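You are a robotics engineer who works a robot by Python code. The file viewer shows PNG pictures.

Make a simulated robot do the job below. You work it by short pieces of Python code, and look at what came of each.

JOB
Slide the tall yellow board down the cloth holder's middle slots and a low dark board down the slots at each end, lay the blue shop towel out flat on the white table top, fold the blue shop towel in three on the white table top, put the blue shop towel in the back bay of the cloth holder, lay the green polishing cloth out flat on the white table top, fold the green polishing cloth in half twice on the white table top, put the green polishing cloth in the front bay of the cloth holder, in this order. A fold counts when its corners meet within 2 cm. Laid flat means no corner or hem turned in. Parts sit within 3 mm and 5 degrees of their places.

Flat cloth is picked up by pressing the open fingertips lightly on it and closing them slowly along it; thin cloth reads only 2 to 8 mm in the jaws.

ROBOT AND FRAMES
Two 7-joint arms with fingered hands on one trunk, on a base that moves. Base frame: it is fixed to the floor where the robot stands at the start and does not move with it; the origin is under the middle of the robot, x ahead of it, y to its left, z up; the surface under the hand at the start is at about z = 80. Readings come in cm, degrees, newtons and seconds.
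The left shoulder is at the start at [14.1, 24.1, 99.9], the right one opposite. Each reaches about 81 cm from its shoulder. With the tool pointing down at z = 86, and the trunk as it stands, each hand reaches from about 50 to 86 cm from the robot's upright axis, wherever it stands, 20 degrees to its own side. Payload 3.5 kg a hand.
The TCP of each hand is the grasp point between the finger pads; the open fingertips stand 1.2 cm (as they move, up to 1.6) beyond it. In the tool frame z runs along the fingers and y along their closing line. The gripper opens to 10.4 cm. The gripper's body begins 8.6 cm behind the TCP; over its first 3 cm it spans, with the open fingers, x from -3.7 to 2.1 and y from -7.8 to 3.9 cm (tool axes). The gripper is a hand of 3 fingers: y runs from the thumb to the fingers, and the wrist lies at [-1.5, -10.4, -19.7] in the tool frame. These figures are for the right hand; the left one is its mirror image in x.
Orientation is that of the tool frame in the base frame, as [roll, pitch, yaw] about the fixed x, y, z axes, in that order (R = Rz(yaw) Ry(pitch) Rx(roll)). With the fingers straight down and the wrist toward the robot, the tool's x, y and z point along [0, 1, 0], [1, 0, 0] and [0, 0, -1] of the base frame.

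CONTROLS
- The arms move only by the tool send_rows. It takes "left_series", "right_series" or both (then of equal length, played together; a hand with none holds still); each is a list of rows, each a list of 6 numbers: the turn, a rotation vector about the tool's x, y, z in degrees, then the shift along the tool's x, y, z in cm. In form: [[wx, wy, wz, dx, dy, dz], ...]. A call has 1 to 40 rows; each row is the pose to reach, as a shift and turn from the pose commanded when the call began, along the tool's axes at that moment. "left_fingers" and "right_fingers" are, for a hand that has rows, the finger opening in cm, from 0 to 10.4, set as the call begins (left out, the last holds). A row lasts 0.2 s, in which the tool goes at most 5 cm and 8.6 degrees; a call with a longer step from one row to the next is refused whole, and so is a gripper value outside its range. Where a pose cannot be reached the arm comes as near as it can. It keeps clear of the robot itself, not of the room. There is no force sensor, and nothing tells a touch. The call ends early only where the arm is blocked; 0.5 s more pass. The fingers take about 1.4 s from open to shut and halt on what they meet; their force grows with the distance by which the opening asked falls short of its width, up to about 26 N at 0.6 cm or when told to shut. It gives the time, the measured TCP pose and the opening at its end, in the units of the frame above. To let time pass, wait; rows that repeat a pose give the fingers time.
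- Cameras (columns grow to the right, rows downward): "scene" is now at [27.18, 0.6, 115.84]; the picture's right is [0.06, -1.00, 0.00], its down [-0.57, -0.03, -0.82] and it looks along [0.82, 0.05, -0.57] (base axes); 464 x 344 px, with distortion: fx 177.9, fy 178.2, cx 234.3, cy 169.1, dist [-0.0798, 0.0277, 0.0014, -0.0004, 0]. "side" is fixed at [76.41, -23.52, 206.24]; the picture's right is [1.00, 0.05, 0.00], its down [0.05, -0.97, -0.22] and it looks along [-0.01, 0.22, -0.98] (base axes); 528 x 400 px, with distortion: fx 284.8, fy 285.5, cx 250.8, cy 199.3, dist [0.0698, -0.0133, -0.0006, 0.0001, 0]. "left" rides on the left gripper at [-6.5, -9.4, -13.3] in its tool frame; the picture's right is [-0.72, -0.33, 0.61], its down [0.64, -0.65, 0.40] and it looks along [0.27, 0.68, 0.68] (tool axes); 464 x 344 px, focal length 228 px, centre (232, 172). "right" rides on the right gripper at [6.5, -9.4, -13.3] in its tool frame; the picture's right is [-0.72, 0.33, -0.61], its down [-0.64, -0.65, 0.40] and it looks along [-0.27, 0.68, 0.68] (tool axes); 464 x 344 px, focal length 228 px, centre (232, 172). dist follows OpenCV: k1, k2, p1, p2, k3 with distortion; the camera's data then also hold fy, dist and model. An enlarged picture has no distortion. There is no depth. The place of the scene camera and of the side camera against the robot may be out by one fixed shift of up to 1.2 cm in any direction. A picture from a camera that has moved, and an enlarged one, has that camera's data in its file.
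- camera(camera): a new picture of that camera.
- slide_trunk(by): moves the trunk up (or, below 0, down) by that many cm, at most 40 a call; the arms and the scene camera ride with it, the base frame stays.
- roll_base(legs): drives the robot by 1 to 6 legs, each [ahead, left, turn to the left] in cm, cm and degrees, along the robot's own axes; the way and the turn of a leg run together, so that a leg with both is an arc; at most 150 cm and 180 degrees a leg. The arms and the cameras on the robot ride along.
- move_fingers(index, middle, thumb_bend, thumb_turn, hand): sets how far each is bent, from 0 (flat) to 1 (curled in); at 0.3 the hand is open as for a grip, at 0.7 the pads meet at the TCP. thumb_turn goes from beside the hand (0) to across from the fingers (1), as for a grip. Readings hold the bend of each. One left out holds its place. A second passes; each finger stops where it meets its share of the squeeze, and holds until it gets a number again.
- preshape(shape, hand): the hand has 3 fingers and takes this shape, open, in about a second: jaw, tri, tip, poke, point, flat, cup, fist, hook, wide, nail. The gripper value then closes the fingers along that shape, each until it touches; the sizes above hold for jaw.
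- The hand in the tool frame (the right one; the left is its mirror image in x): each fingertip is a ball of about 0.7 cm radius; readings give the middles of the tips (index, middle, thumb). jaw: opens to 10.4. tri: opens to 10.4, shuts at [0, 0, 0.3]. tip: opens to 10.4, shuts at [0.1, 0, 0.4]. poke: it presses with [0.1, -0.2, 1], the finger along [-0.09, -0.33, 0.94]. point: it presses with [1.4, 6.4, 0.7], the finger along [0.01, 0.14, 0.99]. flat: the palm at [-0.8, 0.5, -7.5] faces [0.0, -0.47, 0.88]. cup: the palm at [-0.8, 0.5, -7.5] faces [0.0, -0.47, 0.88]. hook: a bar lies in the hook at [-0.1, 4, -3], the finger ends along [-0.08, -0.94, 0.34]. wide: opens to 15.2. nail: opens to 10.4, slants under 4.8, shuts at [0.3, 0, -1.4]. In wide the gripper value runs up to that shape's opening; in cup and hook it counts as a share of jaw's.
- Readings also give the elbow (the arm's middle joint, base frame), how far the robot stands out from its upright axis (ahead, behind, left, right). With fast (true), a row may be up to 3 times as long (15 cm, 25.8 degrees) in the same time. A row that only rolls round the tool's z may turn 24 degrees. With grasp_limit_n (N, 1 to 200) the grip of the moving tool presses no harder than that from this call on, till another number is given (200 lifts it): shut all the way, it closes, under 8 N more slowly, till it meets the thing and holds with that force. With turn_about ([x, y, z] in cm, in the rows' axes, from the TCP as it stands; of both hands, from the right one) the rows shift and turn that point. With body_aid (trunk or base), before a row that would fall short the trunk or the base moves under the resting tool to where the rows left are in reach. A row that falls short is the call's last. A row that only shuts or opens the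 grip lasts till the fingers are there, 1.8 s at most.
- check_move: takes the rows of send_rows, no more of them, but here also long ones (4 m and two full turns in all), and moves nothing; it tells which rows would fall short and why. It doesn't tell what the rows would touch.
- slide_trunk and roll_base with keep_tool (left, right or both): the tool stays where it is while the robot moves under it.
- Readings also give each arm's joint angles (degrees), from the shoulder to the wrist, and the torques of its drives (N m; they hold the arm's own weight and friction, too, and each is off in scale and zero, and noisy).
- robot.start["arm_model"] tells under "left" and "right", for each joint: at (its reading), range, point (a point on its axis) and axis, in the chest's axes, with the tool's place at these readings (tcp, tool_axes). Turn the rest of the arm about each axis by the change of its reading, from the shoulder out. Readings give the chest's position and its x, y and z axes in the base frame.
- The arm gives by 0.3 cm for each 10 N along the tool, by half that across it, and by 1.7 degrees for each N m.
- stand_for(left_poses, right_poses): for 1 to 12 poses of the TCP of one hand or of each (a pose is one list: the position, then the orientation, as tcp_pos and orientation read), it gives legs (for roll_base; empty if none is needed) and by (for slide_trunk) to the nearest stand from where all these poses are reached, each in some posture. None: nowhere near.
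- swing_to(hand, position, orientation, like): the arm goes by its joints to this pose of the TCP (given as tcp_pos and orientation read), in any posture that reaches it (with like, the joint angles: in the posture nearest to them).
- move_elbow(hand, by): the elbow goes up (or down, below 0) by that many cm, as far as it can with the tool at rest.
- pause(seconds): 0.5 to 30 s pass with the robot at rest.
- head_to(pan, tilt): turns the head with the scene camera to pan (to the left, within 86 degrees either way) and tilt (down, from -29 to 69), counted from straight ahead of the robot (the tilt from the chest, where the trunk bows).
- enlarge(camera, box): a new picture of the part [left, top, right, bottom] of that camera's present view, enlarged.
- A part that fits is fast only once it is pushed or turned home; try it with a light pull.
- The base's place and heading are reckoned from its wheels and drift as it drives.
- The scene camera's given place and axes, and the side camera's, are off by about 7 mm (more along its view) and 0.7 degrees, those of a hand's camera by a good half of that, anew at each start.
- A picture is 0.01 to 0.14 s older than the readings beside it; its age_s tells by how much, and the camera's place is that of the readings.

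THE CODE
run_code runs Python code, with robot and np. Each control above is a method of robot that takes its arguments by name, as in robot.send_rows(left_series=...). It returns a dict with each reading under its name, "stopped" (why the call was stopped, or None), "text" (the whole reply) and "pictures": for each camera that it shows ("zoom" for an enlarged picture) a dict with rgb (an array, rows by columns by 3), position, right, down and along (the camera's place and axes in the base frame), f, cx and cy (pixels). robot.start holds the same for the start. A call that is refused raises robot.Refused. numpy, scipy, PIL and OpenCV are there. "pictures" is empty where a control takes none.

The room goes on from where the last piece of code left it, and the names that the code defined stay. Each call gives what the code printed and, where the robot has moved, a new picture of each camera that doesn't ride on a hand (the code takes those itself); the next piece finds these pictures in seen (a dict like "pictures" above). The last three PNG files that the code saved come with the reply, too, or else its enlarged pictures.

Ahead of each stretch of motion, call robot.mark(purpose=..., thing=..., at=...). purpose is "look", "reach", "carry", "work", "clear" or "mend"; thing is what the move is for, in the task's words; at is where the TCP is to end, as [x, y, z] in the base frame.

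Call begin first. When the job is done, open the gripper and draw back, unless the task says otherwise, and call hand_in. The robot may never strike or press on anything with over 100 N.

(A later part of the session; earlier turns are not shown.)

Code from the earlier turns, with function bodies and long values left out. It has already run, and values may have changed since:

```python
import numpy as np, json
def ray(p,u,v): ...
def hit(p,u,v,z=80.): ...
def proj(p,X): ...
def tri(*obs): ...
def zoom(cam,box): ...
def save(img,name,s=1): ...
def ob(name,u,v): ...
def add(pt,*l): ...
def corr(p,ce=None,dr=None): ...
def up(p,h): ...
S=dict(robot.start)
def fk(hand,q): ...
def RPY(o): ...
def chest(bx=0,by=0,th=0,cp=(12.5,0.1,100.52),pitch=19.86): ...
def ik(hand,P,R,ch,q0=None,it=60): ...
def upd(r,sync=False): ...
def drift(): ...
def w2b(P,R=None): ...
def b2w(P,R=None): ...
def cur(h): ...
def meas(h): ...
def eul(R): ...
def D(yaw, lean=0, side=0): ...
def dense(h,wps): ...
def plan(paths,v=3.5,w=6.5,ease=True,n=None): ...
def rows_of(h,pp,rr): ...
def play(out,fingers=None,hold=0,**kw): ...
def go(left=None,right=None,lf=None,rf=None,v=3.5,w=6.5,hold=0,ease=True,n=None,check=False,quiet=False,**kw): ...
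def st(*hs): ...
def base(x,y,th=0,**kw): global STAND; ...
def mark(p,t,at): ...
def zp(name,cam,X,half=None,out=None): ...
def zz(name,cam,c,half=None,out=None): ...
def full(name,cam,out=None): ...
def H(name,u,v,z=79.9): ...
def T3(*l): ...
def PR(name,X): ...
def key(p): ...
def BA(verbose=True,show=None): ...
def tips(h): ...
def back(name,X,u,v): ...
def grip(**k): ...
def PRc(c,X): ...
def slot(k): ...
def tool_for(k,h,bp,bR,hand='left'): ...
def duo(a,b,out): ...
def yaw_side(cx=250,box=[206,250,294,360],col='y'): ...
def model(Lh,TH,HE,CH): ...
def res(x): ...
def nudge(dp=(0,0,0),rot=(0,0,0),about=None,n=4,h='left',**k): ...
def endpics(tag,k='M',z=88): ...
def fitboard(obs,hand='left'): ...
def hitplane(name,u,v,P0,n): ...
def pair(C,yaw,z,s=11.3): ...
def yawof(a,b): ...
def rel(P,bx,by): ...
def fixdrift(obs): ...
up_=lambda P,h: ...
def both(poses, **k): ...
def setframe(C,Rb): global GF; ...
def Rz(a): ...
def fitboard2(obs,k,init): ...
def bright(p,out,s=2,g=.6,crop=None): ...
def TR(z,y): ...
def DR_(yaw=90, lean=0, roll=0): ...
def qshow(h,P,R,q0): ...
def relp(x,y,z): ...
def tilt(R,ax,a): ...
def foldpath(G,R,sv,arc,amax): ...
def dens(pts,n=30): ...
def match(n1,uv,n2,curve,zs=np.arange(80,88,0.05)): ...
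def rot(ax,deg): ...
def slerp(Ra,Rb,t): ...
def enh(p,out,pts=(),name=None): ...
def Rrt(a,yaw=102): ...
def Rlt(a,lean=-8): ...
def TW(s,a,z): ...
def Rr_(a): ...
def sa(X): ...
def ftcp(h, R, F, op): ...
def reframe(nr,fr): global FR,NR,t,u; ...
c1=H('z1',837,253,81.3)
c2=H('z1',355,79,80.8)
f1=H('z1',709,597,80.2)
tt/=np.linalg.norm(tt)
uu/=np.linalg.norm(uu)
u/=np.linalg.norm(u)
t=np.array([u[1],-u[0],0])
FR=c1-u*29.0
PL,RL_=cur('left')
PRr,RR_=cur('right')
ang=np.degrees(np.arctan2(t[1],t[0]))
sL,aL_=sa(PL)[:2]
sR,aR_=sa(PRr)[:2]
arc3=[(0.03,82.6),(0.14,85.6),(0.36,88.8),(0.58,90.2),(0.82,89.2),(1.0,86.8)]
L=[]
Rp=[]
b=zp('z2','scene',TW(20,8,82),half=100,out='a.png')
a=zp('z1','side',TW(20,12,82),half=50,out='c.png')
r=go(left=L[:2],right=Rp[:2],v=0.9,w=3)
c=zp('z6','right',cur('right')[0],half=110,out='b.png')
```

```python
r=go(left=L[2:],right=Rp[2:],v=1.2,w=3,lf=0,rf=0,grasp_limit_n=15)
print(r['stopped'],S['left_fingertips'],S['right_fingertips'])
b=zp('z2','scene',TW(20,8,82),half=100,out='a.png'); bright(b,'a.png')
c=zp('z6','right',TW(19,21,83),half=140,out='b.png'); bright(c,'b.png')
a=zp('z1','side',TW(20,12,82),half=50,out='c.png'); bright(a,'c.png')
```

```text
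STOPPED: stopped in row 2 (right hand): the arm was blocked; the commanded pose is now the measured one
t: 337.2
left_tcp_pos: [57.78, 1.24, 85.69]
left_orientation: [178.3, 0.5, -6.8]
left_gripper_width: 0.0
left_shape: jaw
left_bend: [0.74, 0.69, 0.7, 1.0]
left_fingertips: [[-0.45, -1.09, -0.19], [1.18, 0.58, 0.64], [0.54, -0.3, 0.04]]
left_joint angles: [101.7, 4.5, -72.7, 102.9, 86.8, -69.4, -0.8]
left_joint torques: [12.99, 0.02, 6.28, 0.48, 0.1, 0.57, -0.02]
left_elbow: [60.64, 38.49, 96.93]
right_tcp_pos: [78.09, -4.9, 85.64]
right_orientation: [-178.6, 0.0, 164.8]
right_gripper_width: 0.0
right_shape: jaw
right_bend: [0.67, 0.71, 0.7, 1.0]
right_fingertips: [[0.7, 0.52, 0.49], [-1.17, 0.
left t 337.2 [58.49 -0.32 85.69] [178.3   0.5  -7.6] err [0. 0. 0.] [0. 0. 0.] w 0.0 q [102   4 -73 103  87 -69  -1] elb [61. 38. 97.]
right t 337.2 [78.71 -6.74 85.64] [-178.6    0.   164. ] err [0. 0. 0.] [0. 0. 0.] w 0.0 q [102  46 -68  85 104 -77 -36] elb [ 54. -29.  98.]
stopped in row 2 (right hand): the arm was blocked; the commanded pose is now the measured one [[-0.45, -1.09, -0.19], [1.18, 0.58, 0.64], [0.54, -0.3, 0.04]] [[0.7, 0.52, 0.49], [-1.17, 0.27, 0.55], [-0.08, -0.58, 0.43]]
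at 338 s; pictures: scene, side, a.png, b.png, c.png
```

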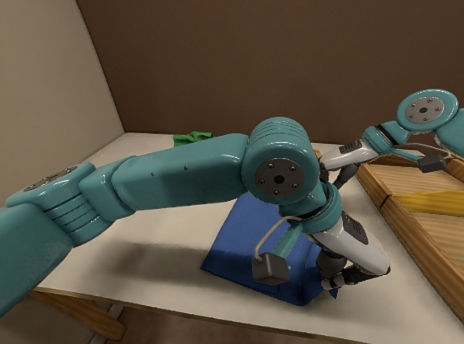

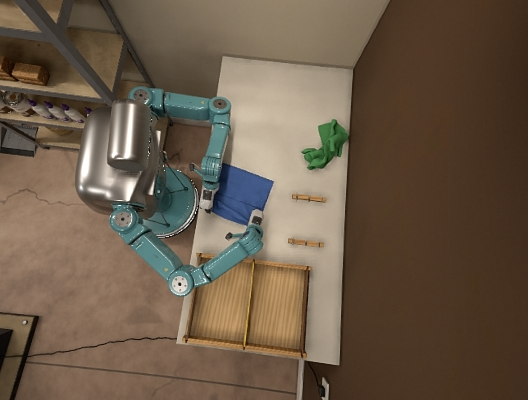

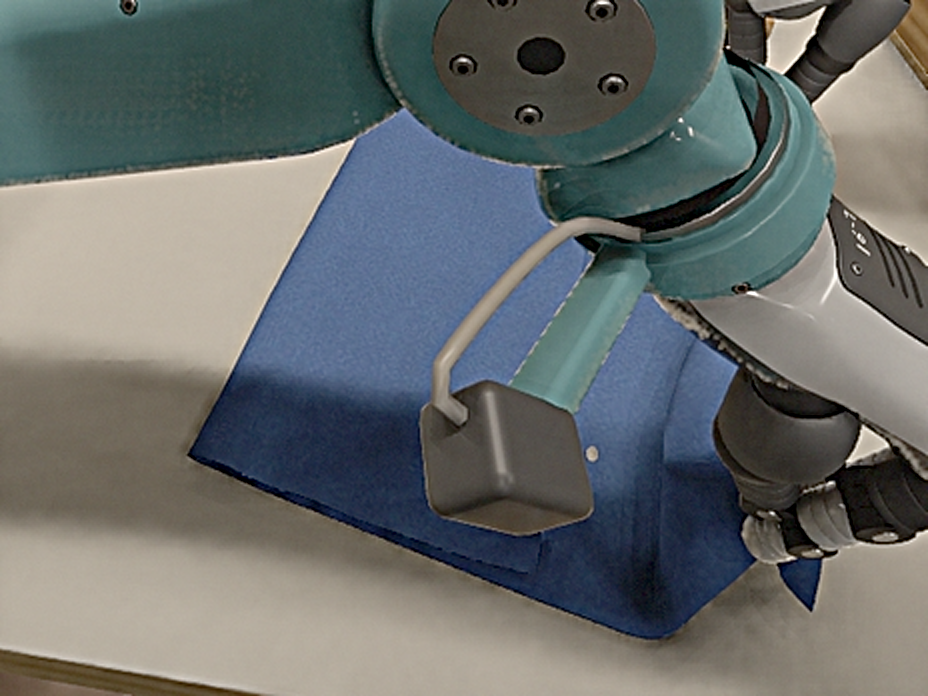

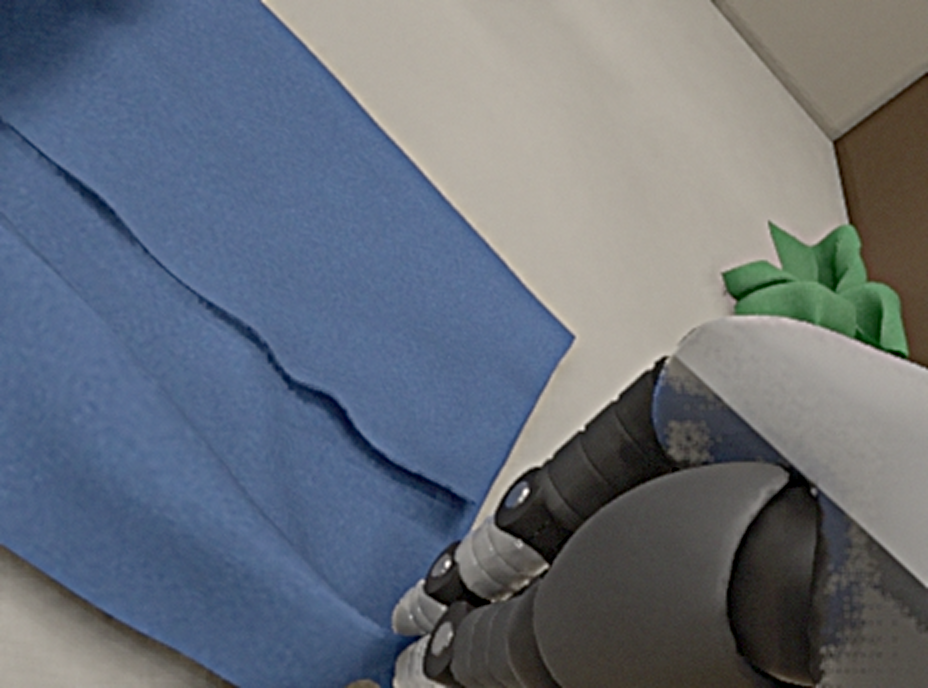

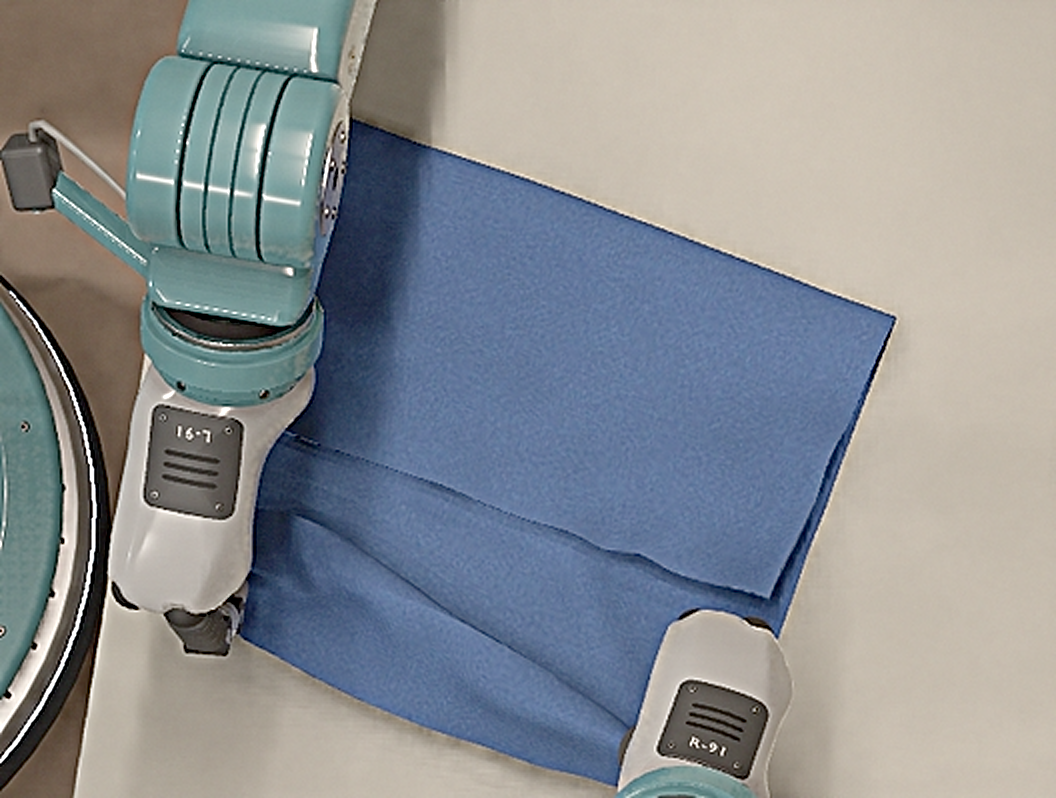

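```python
r=go(left=L[2:],right=Rp[2:],v=1.2,w=3)
print(r['stopped'],S['left_fingertips'],S['right_fingertips'])
b=zp('z2','scene',TW(20,8,82),half=100,out='a.png'); bright(b,'a.png')
c=zp('z6','right',TW(19,21,83),half=140,out='b.png'); bright(c,'b.png')
a=zp('z1','side',TW(20,12,82),half=50,out='c.png'); bright(a,'c.png')
```

```text
left t 342.1 [61.96 13.51 86.93] [168.4   0.5 -14.9] err [-0.09 -0.02  0.13] [ 0.34 -0.22  0.23] w 0.0 q [ 89  30 -58 111 104 -74 -28] elb [56. 52. 92.]
right t 342.1 [82.2   6.9  86.77] [-168.1   -0.1  164. ] err [ 0.04  0.24 -0.03] [-0.   -0.34  0.05] w 0.0 q [110  17 -75  64  96 -82 -27] elb [ 61. -15. 102.]
None [[-0.5, -1.0, -0.13], [1.18, 0.58, 0.64], [0.37, -0.16, 0.05]] [[0.49, 0.52, 0.49], [-1.3, 0.31, 0.5], [-0.19, -0.61, 0.4]]
at 343 s; pictures: scene, side, a.png, b.png, c.png
```

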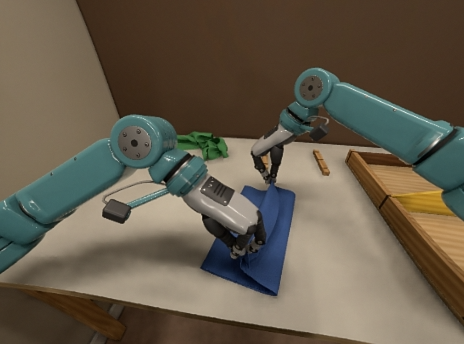

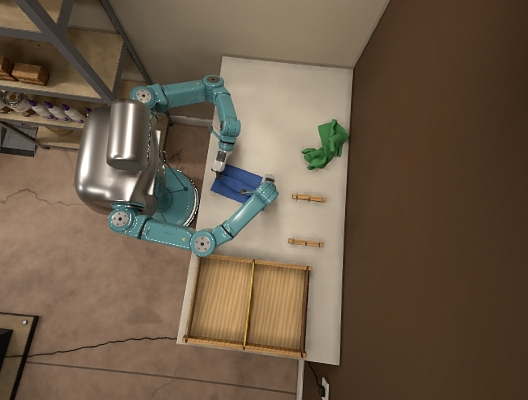

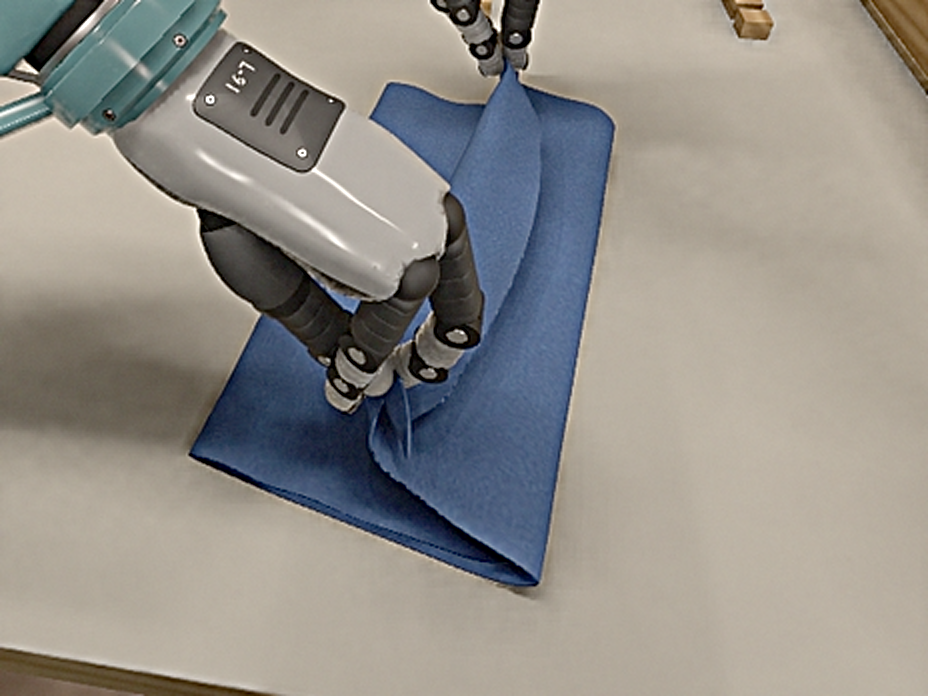

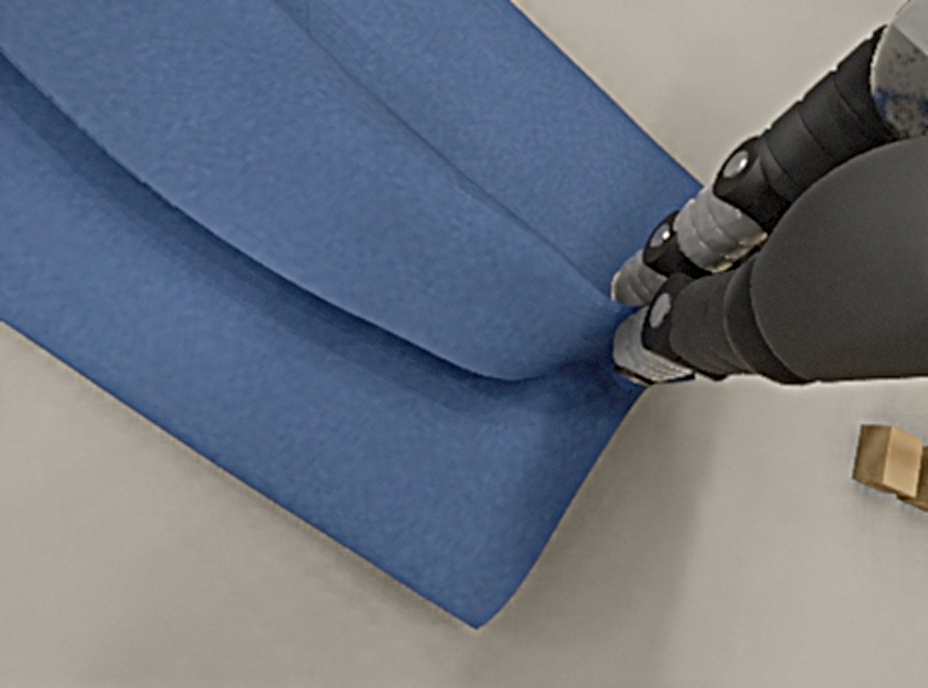

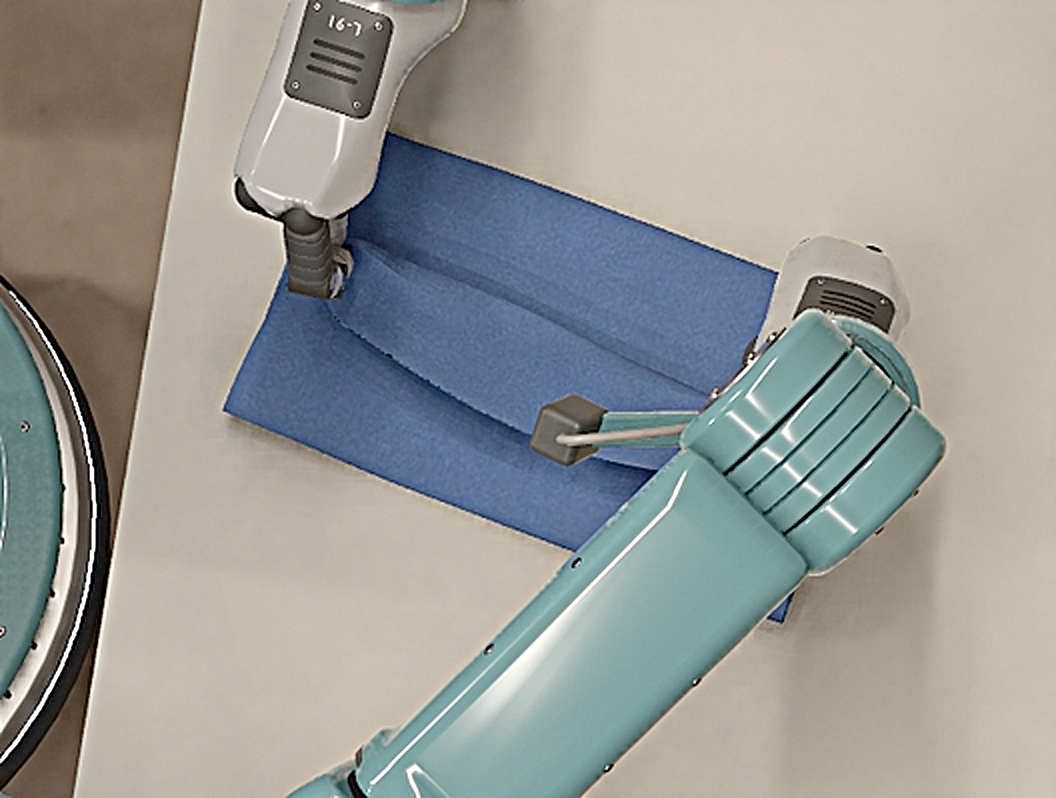

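```python
print('2nd crease near',sa(T3(('z1',223,410),('z2',538,583))[0]),'far',sa(T3(('z1',783,622),('z6',478,628))[0]), sa(H('z1',450,505,81)))
print('1st crease',sa(H('z2',189,455,80.5)),sa(H('z1',390,133,80.8)),sa(H('z1',778,272,81)),sa(H('z2',388,85,81.5)))
print('strip hem',sa(H('z1',450,400,85)),'ridge',sa(H('z1',520,315,85)))
print(sa(cur('left')[0]),sa(cur('right')[0]))
```

```text
2nd crease near [14.8  -0.04 81.38] far [14.4  25.45 82.27] [14.4  10.47 81.  ]
1st crease [29.24 -0.45 80.5 ] [29.03  1.82 80.8 ] [29.08 19.92 81.  ] [28.8  24.07 81.5 ]
strip hem [17.8   9.39 85.  ] ridge [22.25 10.76 85.  ]
[21.8   2.15 86.8 ] [21.5 23.4 86.8]
at 343 s; pictures: none, as the robot has not moved
```

```python
def RLf(a): return rot(t,-a)@D(ang+3)
def RRf(a): return rot(t,-a)@D(164)
mark('work','blue shop towel',TW(24,23.7,83))
r=go(left=[(TW(23.1,2.05,84.8),RLf(14)),(TW(23.8,1.95,83.0),RLf(15))],right=[(TW(23.0,23.6,84.8),RRf(14)),(TW(23.9,23.7,83.1),RRf(15))],v=1.0,w=3)
b=zp('z2','scene',TW(22,8,82),half=90,out='a.png'); bright(b,'a.png')
c=zp('z6','right',TW(21,21,82),half=130,out='b.png'); bright(c,'b.png')
a=zp('z1','side',TW(20,12,82),half=50,out='c.png'); bright(a,'c.png')
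```

```text
left t 345.0 [62.49 15.48 83.29] [165.3   0.6 -14.9] err [ 0.01 -0.01  0.29] [ 0.23 -0.24  0.27] w 0.0 q [ 83  35 -58 112 105 -70 -36] elb [54. 54. 90.]
right t 345.0 [83.17  8.82 83.07] [-165.1   -0.5  163.9] err [-0.01 -0.02 -0.03] [ 0.08 -0.06 -0.03] w 0.0 q [108  11 -77  56  93 -81 -29] elb [ 61. -12. 100.]
at 345 s; pictures: scene, side, a.png, b.png, c.png
```

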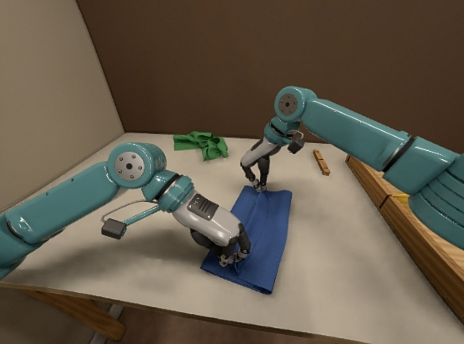

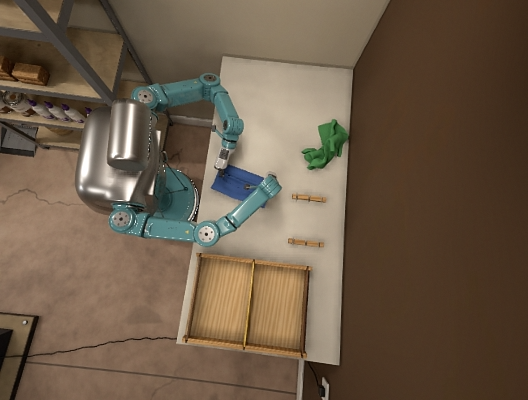

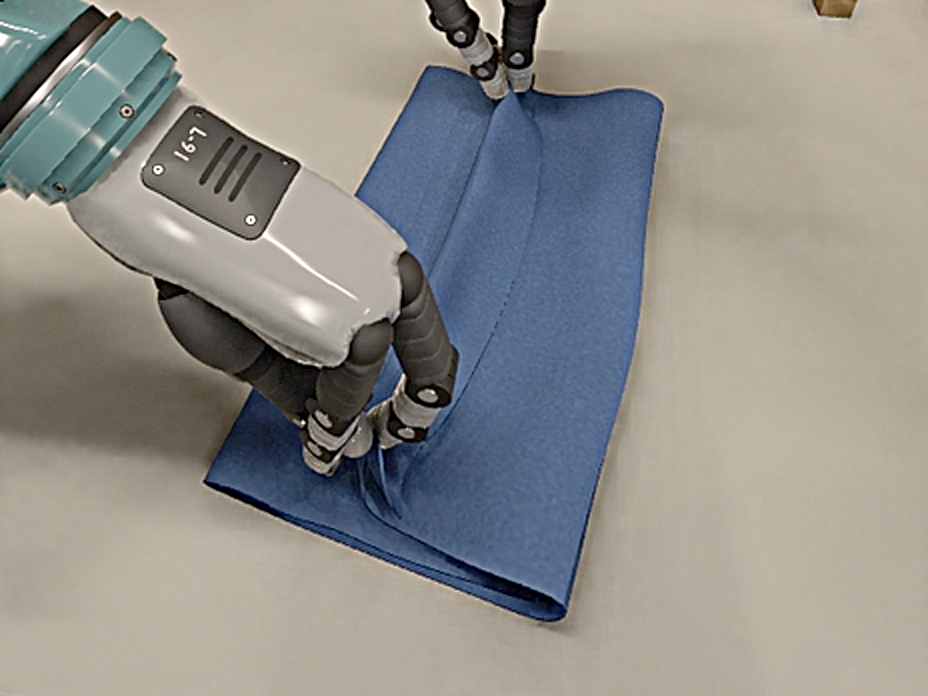

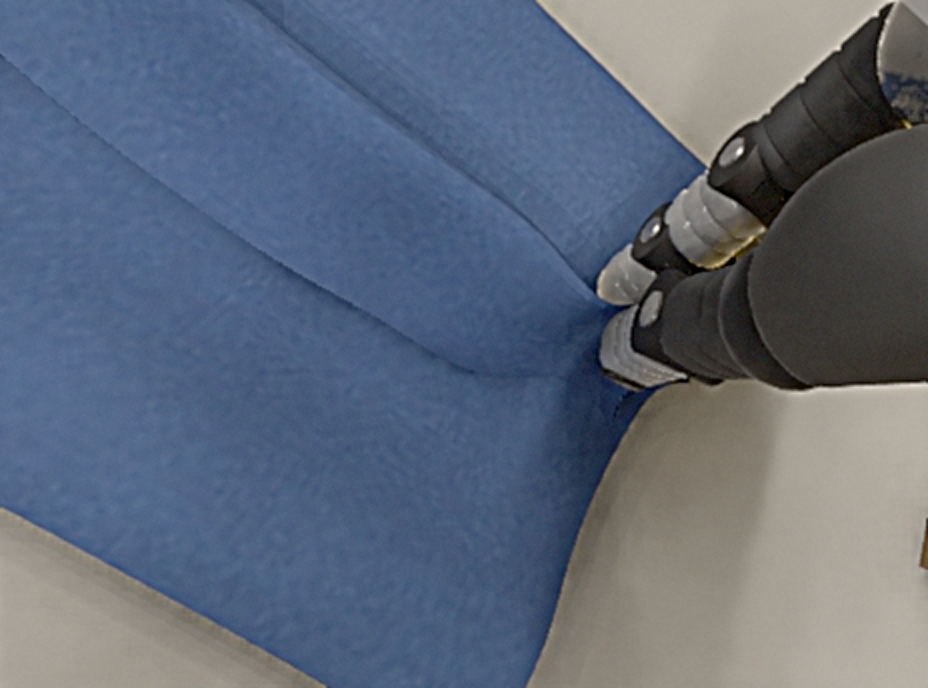

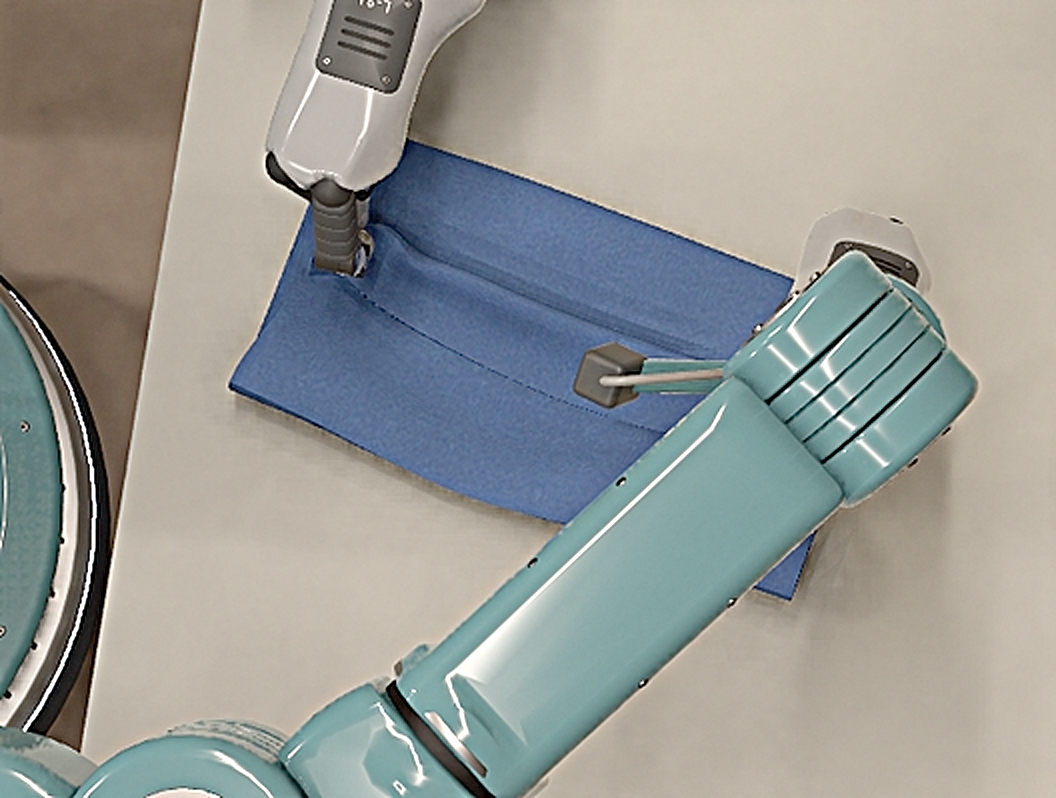

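```python
mark('clear','blue shop towel',TW(32,24.3,86))
r=go(left=[(TW(24.2,1.95,82.9),RLf(14))],right=[(TW(24.3,23.7,83.0),RRf(14))],n=1,lf=1.7,rf=1.7)
print(r['stopped'],S['left_fingertips'],S['right_fingertips'])
aL=[(26,1.8,82.7),(29.5,1.3,82.7),(32.5,1.0,83.6),(33.5,1.0,86.5)]; aR=[(26,23.8,82.9),(29.5,24.2,83.2),(32.5,24.5,84.0),(33.5,24.5,86.8)]
L=[(TW(*a),RLf(k)) for a,k in zip(aL,(10,4,0,0))]; Rp=[(TW(*a),RRf(k)) for a,k in zip(aR,(10,4,0,0))]
r=go(left=L,right=Rp,v=1.3,w=4)
b=zp('z2','scene',TW(22,8,82),half=90,out='a.png'); bright(b,'a.png')
c=zp('z6','right',TW(23,19,82),half=130,out='b.png'); bright(c,'b.png')
a=zp('z1','side',TW(20,12,82),half=50,out='c.png'); bright(a,'c.png')
```

```text
left t 345.7 [62.57 15.87 83.22] [166.    1.  -14.9] err [-0.03 -0.01  0.32] [0.05 0.27 0.26] w 1.23 q [ 83  36 -58 112 105 -71 -36] elb [54. 54. 90.]
right t 345.7 [83.23  9.13 82.94] [-165.5   -0.5  163.8] err [-0.08 -0.09 -0.06] [-0.49  0.14 -0.13] w 1.29 q [108  10 -76  55  93 -81 -30] elb [ 61. -12. 100.]
None [[-0.61, 1.12, 0.34], [1.13, 1.49, 0.44], [0.06, -1.46, 0.18]] [[0.62, 1.4, 0.4], [-1.13, 1.5, 0.39], [0.05, -1.4, 0.33]]
left t 348.7 [64.48 25.03 86.74] [180.    0.1 -15. ] err [-0.1   0.02  0.24] [0.03 0.1  0.07] w 1.78 q [ 93  43 -56 111 110 -86 -37] elb [53. 58. 95.]
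right t 348.7 [86.83 17.96 86.71] [-179.8   -0.2  163.9] err [-0.09  0.24 -0.09] [-0.14  0.25 -0.1 ] w 1.82 q [112  -3 -75  34 102 -71 -40] elb [ 61.  -5. 102.]
at 349 s; pictures: scene, side, a.png, b.png, c.png
```

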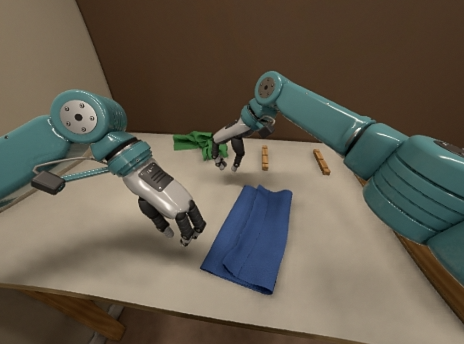

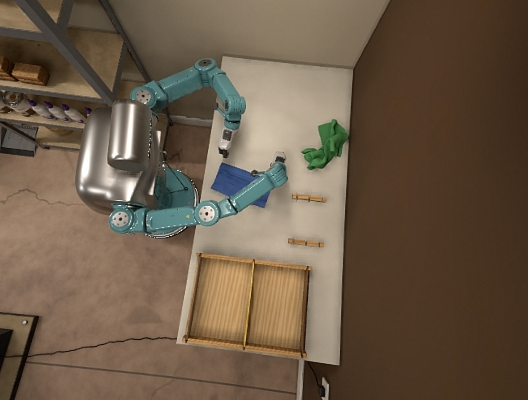

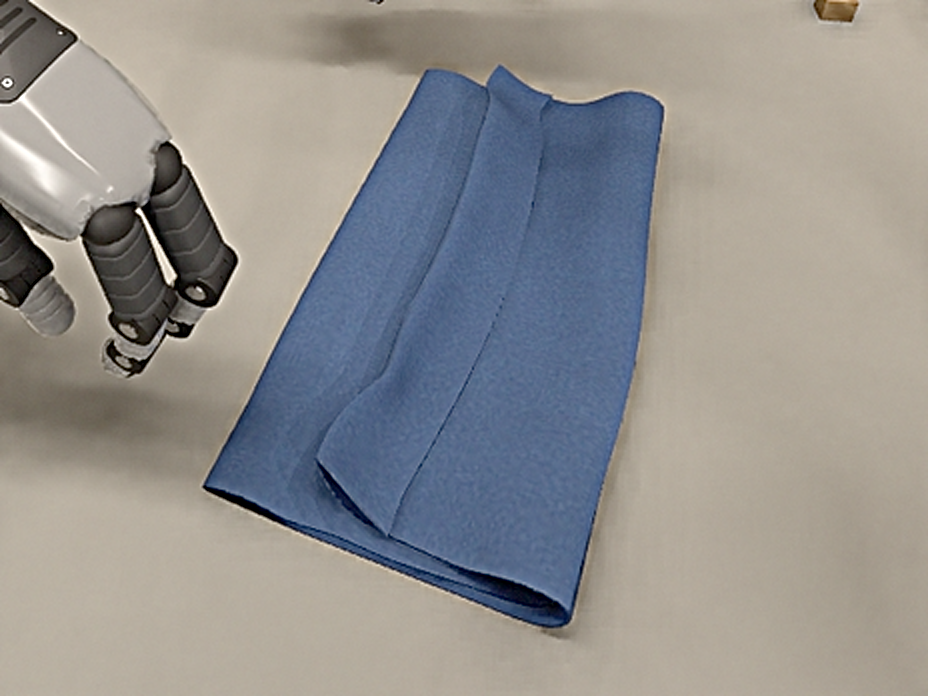

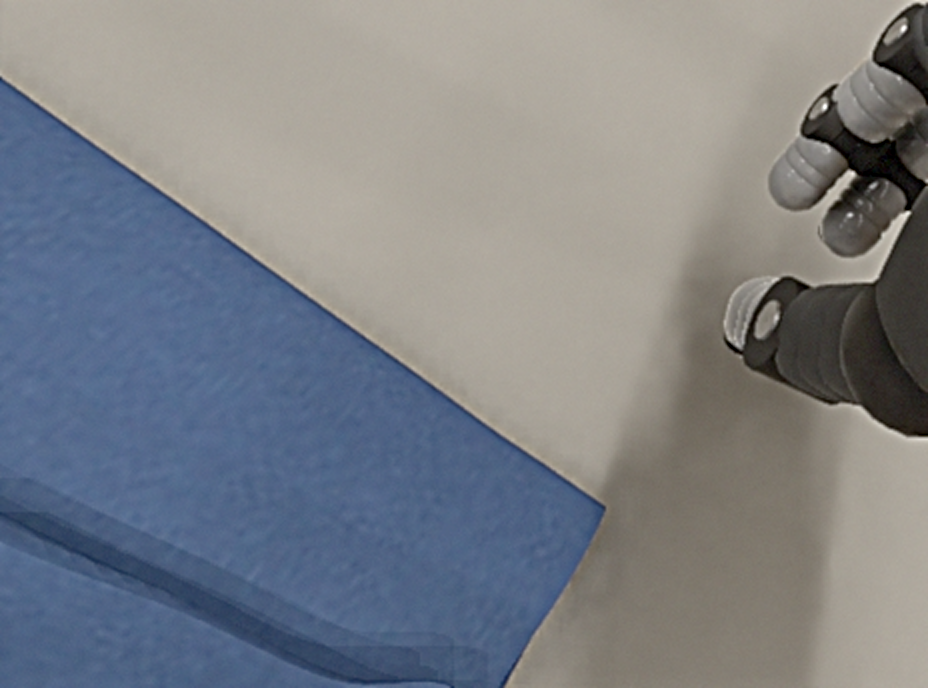

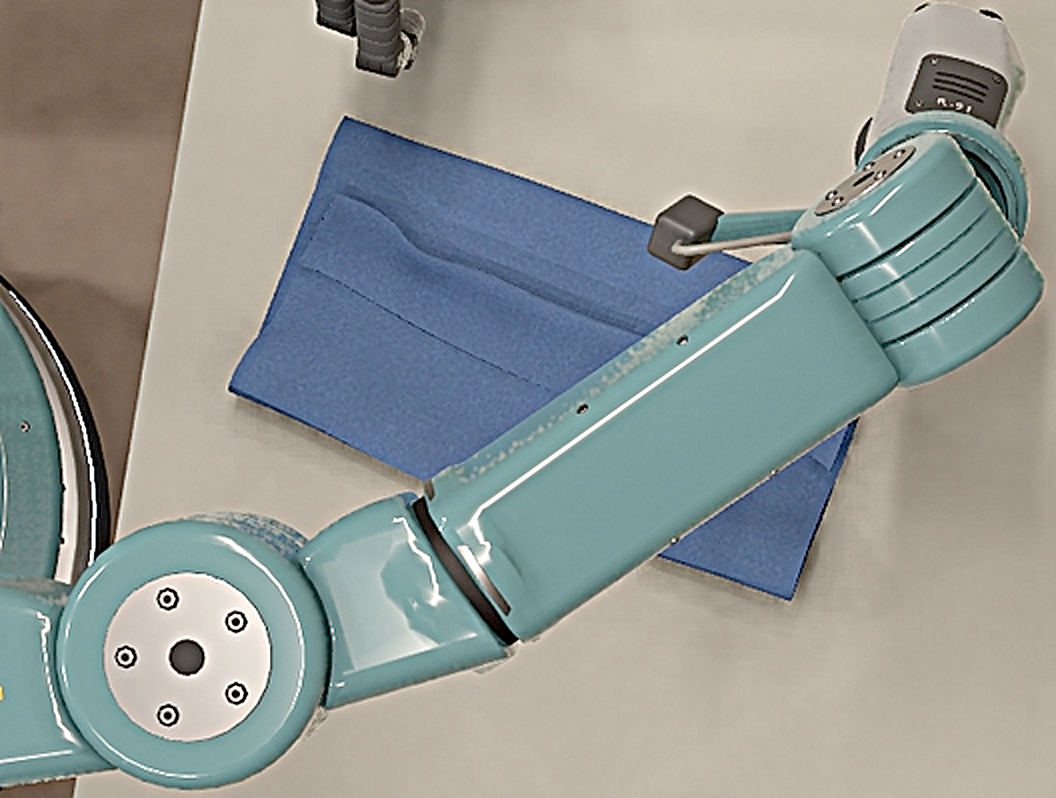

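```python
b=zp('z2','scene',TW(22,1.5,81),half=36,out='a.png'); enh(b,'a.png')
c=zp('z3','scene',TW(22,24,81.5),half=24,out='b.png'); enh(c,'b.png')
a=zp('z4','side',TW(22,3,81.5),half=18,out='c.png'); enh(a,'c.png')
```

```text
at 349 s; pictures: a.png, b.png, c.png
```

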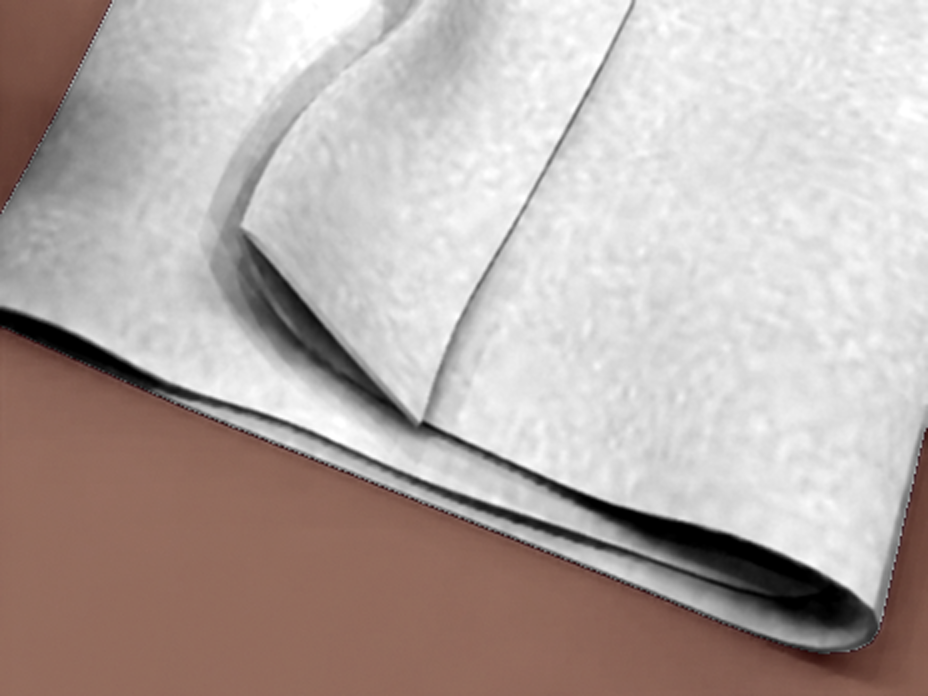

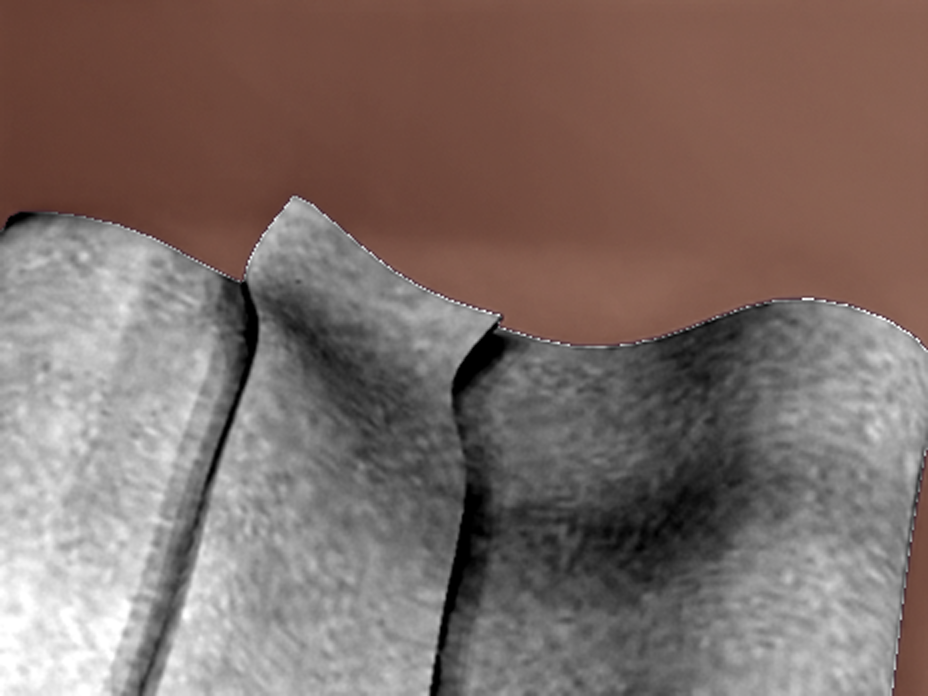

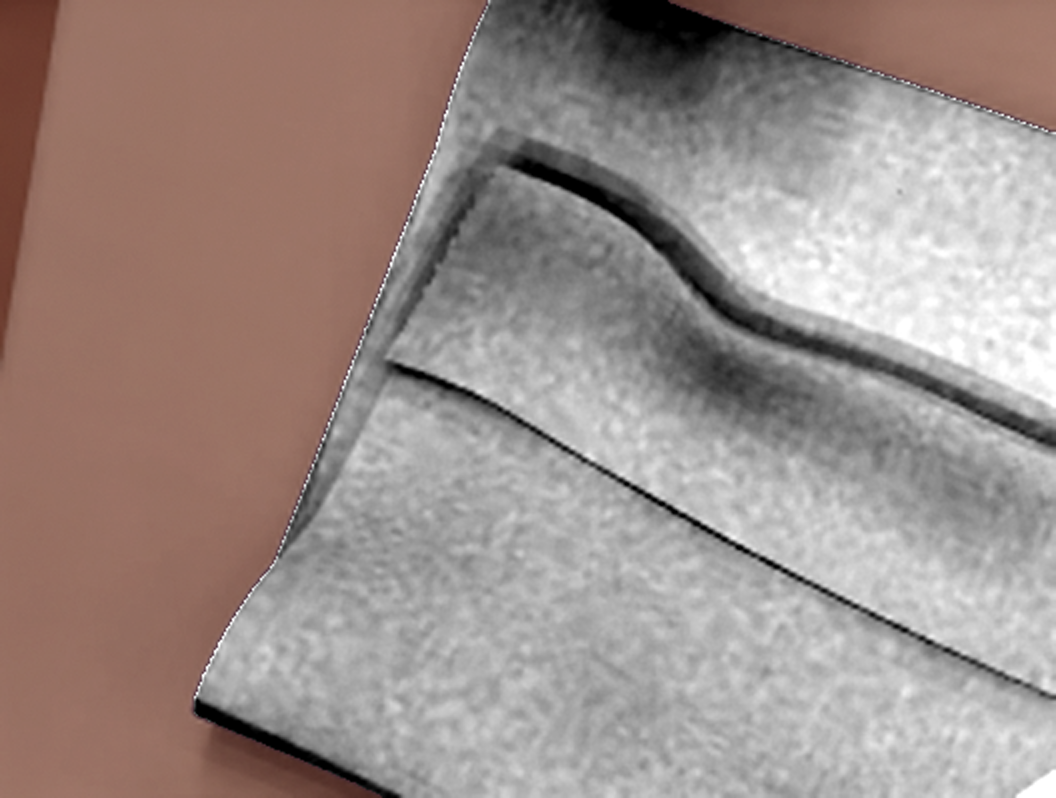

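```python
a=zp('z5','side',TW(21,24,81.5),half=14,out='c.png'); enh(a,'c.png')
print('near corner',sa(T3(('z2',420,425),('z4',386,361))[0]),'near kink',sa(T3(('z2',243,228),('z4',497,167))[0]))
print('far corner',sa(T3(('z3',500,316),('z1',832,472))[0]))
for n,uv in [('corner',(500,316)),('kink',(295,197)),('valley',(600,347)),('loop2',(800,298)),('loop1',(30,212)),('valley1',(243,282))]:
    print(n,sa(hitplane('z3',uv[0],uv[1],TW(20,25.3,80),t)))
for n,uv in [('corner',(420,425)),('kink',(243,228)),('under',(300,350)),('flap',(520,468)),('flap1',(420,492)),('main',(400,500)),('loop2',(760,545))]:
    print(n,sa(hitplane('z2',uv[0],uv[1],TW(20,0.4,80),t)))
print('2nd crease',sa(H('z1',230,390,81)),sa(H('z1',792,600,81.5)),'1st',sa(H('z1',345,117,80.5)))
```

```text
near corner [22.09  0.35 80.79] near kink [25.14  1.15 82.58]
far corner [21.59 25.17 81.08]
corner [21.66 25.3  80.98]
kink [24.85 25.3  82.26]
valley [20.17 25.3  80.87]
loop2 [17.61 25.3  82.66]
loop1 [28.9  25.3  80.71]
valley1 [25.5 25.3 80.4]
corner [22.17  0.4  80.71]
kink [24.79  0.4  84.29]
under [24.01  0.4  81.44]
flap [20.67  0.4  80.7 ]
flap1 [22.15  0.4  78.56]
main [22.47  0.4  78.  ]
loop2 [17.32  0.4  81.44]
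2nd crease [15.74 -0.21 81.  ] [15.62 25.5  81.5 ] 1st [29.11 -0.37 80.5 ]
at 349 s; pictures: c.png
```

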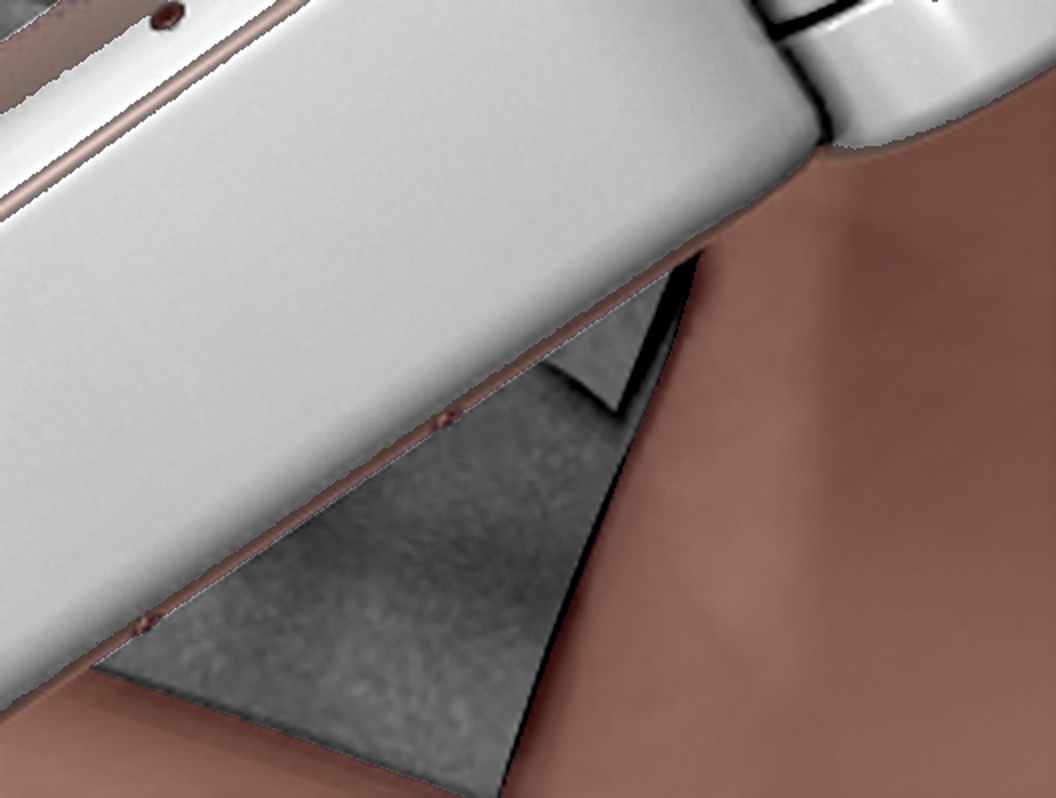

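```python
for uv in [(345,285),(400,318),(470,352),(545,388)]: print('hem',sa(H('z1',*uv,80.9)))
for uv in [(420,255),(500,285),(600,322)]: print('kink',sa(H('z1',*uv,81.3)))
def tcp_for(h,R,F,op,dig='f'):
    sx=1 if h=='right' else -1
    loc=np.array([-0.25*sx,op/2+0.7,0.37]) if dig=='f' else np.array([0,-(op/2+0.8),0.26])
    return F-R@loc
RS=rot(t,28)@D(ang)
op=8.5
fp=[(24,8,88),(20,10,84.5),(19.7,10,81.3),(21.6,10,81.25),(23,10,82.3),(24.3,10,82.8)]
L=[(tcp_for('left',RS,TW(*a),op),RS) for a in fp]
L[0]=(TW(28,6,88.5),slerp(cur('left')[1],RS,0.5))
Rp=[(TW(30,24,88),RRf(0))]+[(TW(26,24,88),RRf(0))]*5
r=go(left=L,right=Rp,v=1.3,w=4,check=True)
P,R=L[2]; print(sa(P),'wrist',sa(P+R@[1.5,-10.4,-19.7]),'knuckle',sa(P+R@[0,6,-8])); P,R=Rp[2]; print('right cam',sa(P+R@[6.5,-9.4,-13.3]))
```

```text
hem [21.87  2.61 80.9 ]
hem [21.34  5.39 80.9 ]
hem [21.    8.77 80.9 ]
hem [20.66 12.37 80.9 ]
kink [24.18  5.21 81.3 ]
kink [24.16  8.94 81.3 ]
kink [24.15 13.56 81.3 ]
check 20 every row is in reach
left fingertips at the last pose, as now bent (base frame): [[69.4, 18.4, 84.6], [71.0, 17.8, 84.6], [70.8, 20.9, 86.2]]
right fingertips at the last pose, as now bent (base frame): [[83.1, 14.4, 87.6], [84.7, 14.0, 87.6], [82.8, 11.2, 87.7]]
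[23.9   9.75 83.95] wrist [ 23.83  11.25 106.23] knuckle [14.84  9.75 88.2 ]
right cam [ 16.37  17.84 101.3 ]
at 349 s; pictures: scene, side
```

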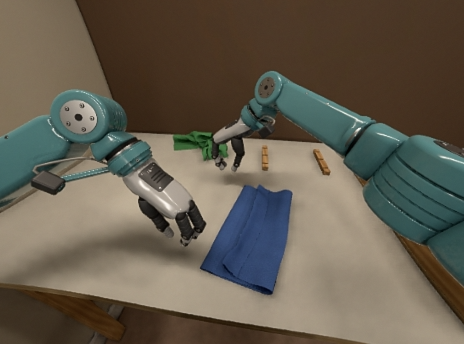

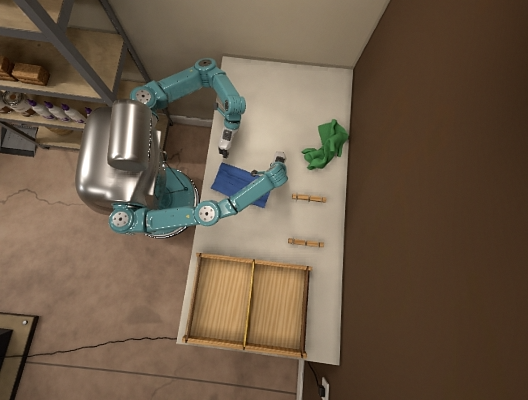

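```python
fp=[(24,8,88),(19.8,10,84.5),(19.4,10,81.3),(21.3,10,81.2)]
L=[(tcp_for('left',RS,TW(*a),op),RS) for a in fp]
L[0]=(TW(28,6,88.5),slerp(cur('left')[1],RS,0.5))
Rp=[(TW(28,26,87.5),RRf(0)),(TW(23,26.5,87),RRf(0)),(TW(23,26.5,87),RRf(0)),(TW(23,26.5,87),RRf(0))]
mark('mend','blue shop towel',L[-1][0])
r=go(left=L[:2],right=Rp[:2],v=2.0,w=6,lf=op,quiet=True)
r=go(left=L[2:],v=0.7,w=4)
print([sa(x) for x in tips('left')])
b=zp('z2','scene',TW(22,9,81.5),half=40,out='a.png'); enh(b,'a.png')
c=zp('z6','right',TW(22,13,81),half=90,out='b.png'); enh(c,'b.png')
c=zp('z5','left',TW(22,10,81),half=70,out='c.png'); enh(c,'c.png')
```

```text
left t 353.3 [70.27 14.53 84.21] [-152.1   -0.1  -17.7] err [-0.15 -0.16  0.36] [-0.13 -0.06  0.37] w 8.54 q [108   9 -76  85  92 -96 -32] elb [ 61.  41. 100.]
[array([21.07,  9.1 , 81.59]), array([21.06, 10.87, 81.55]), array([29.84,  9.65, 86.3 ])]
at 353 s; pictures: scene, side, a.png, b.png, c.png
```

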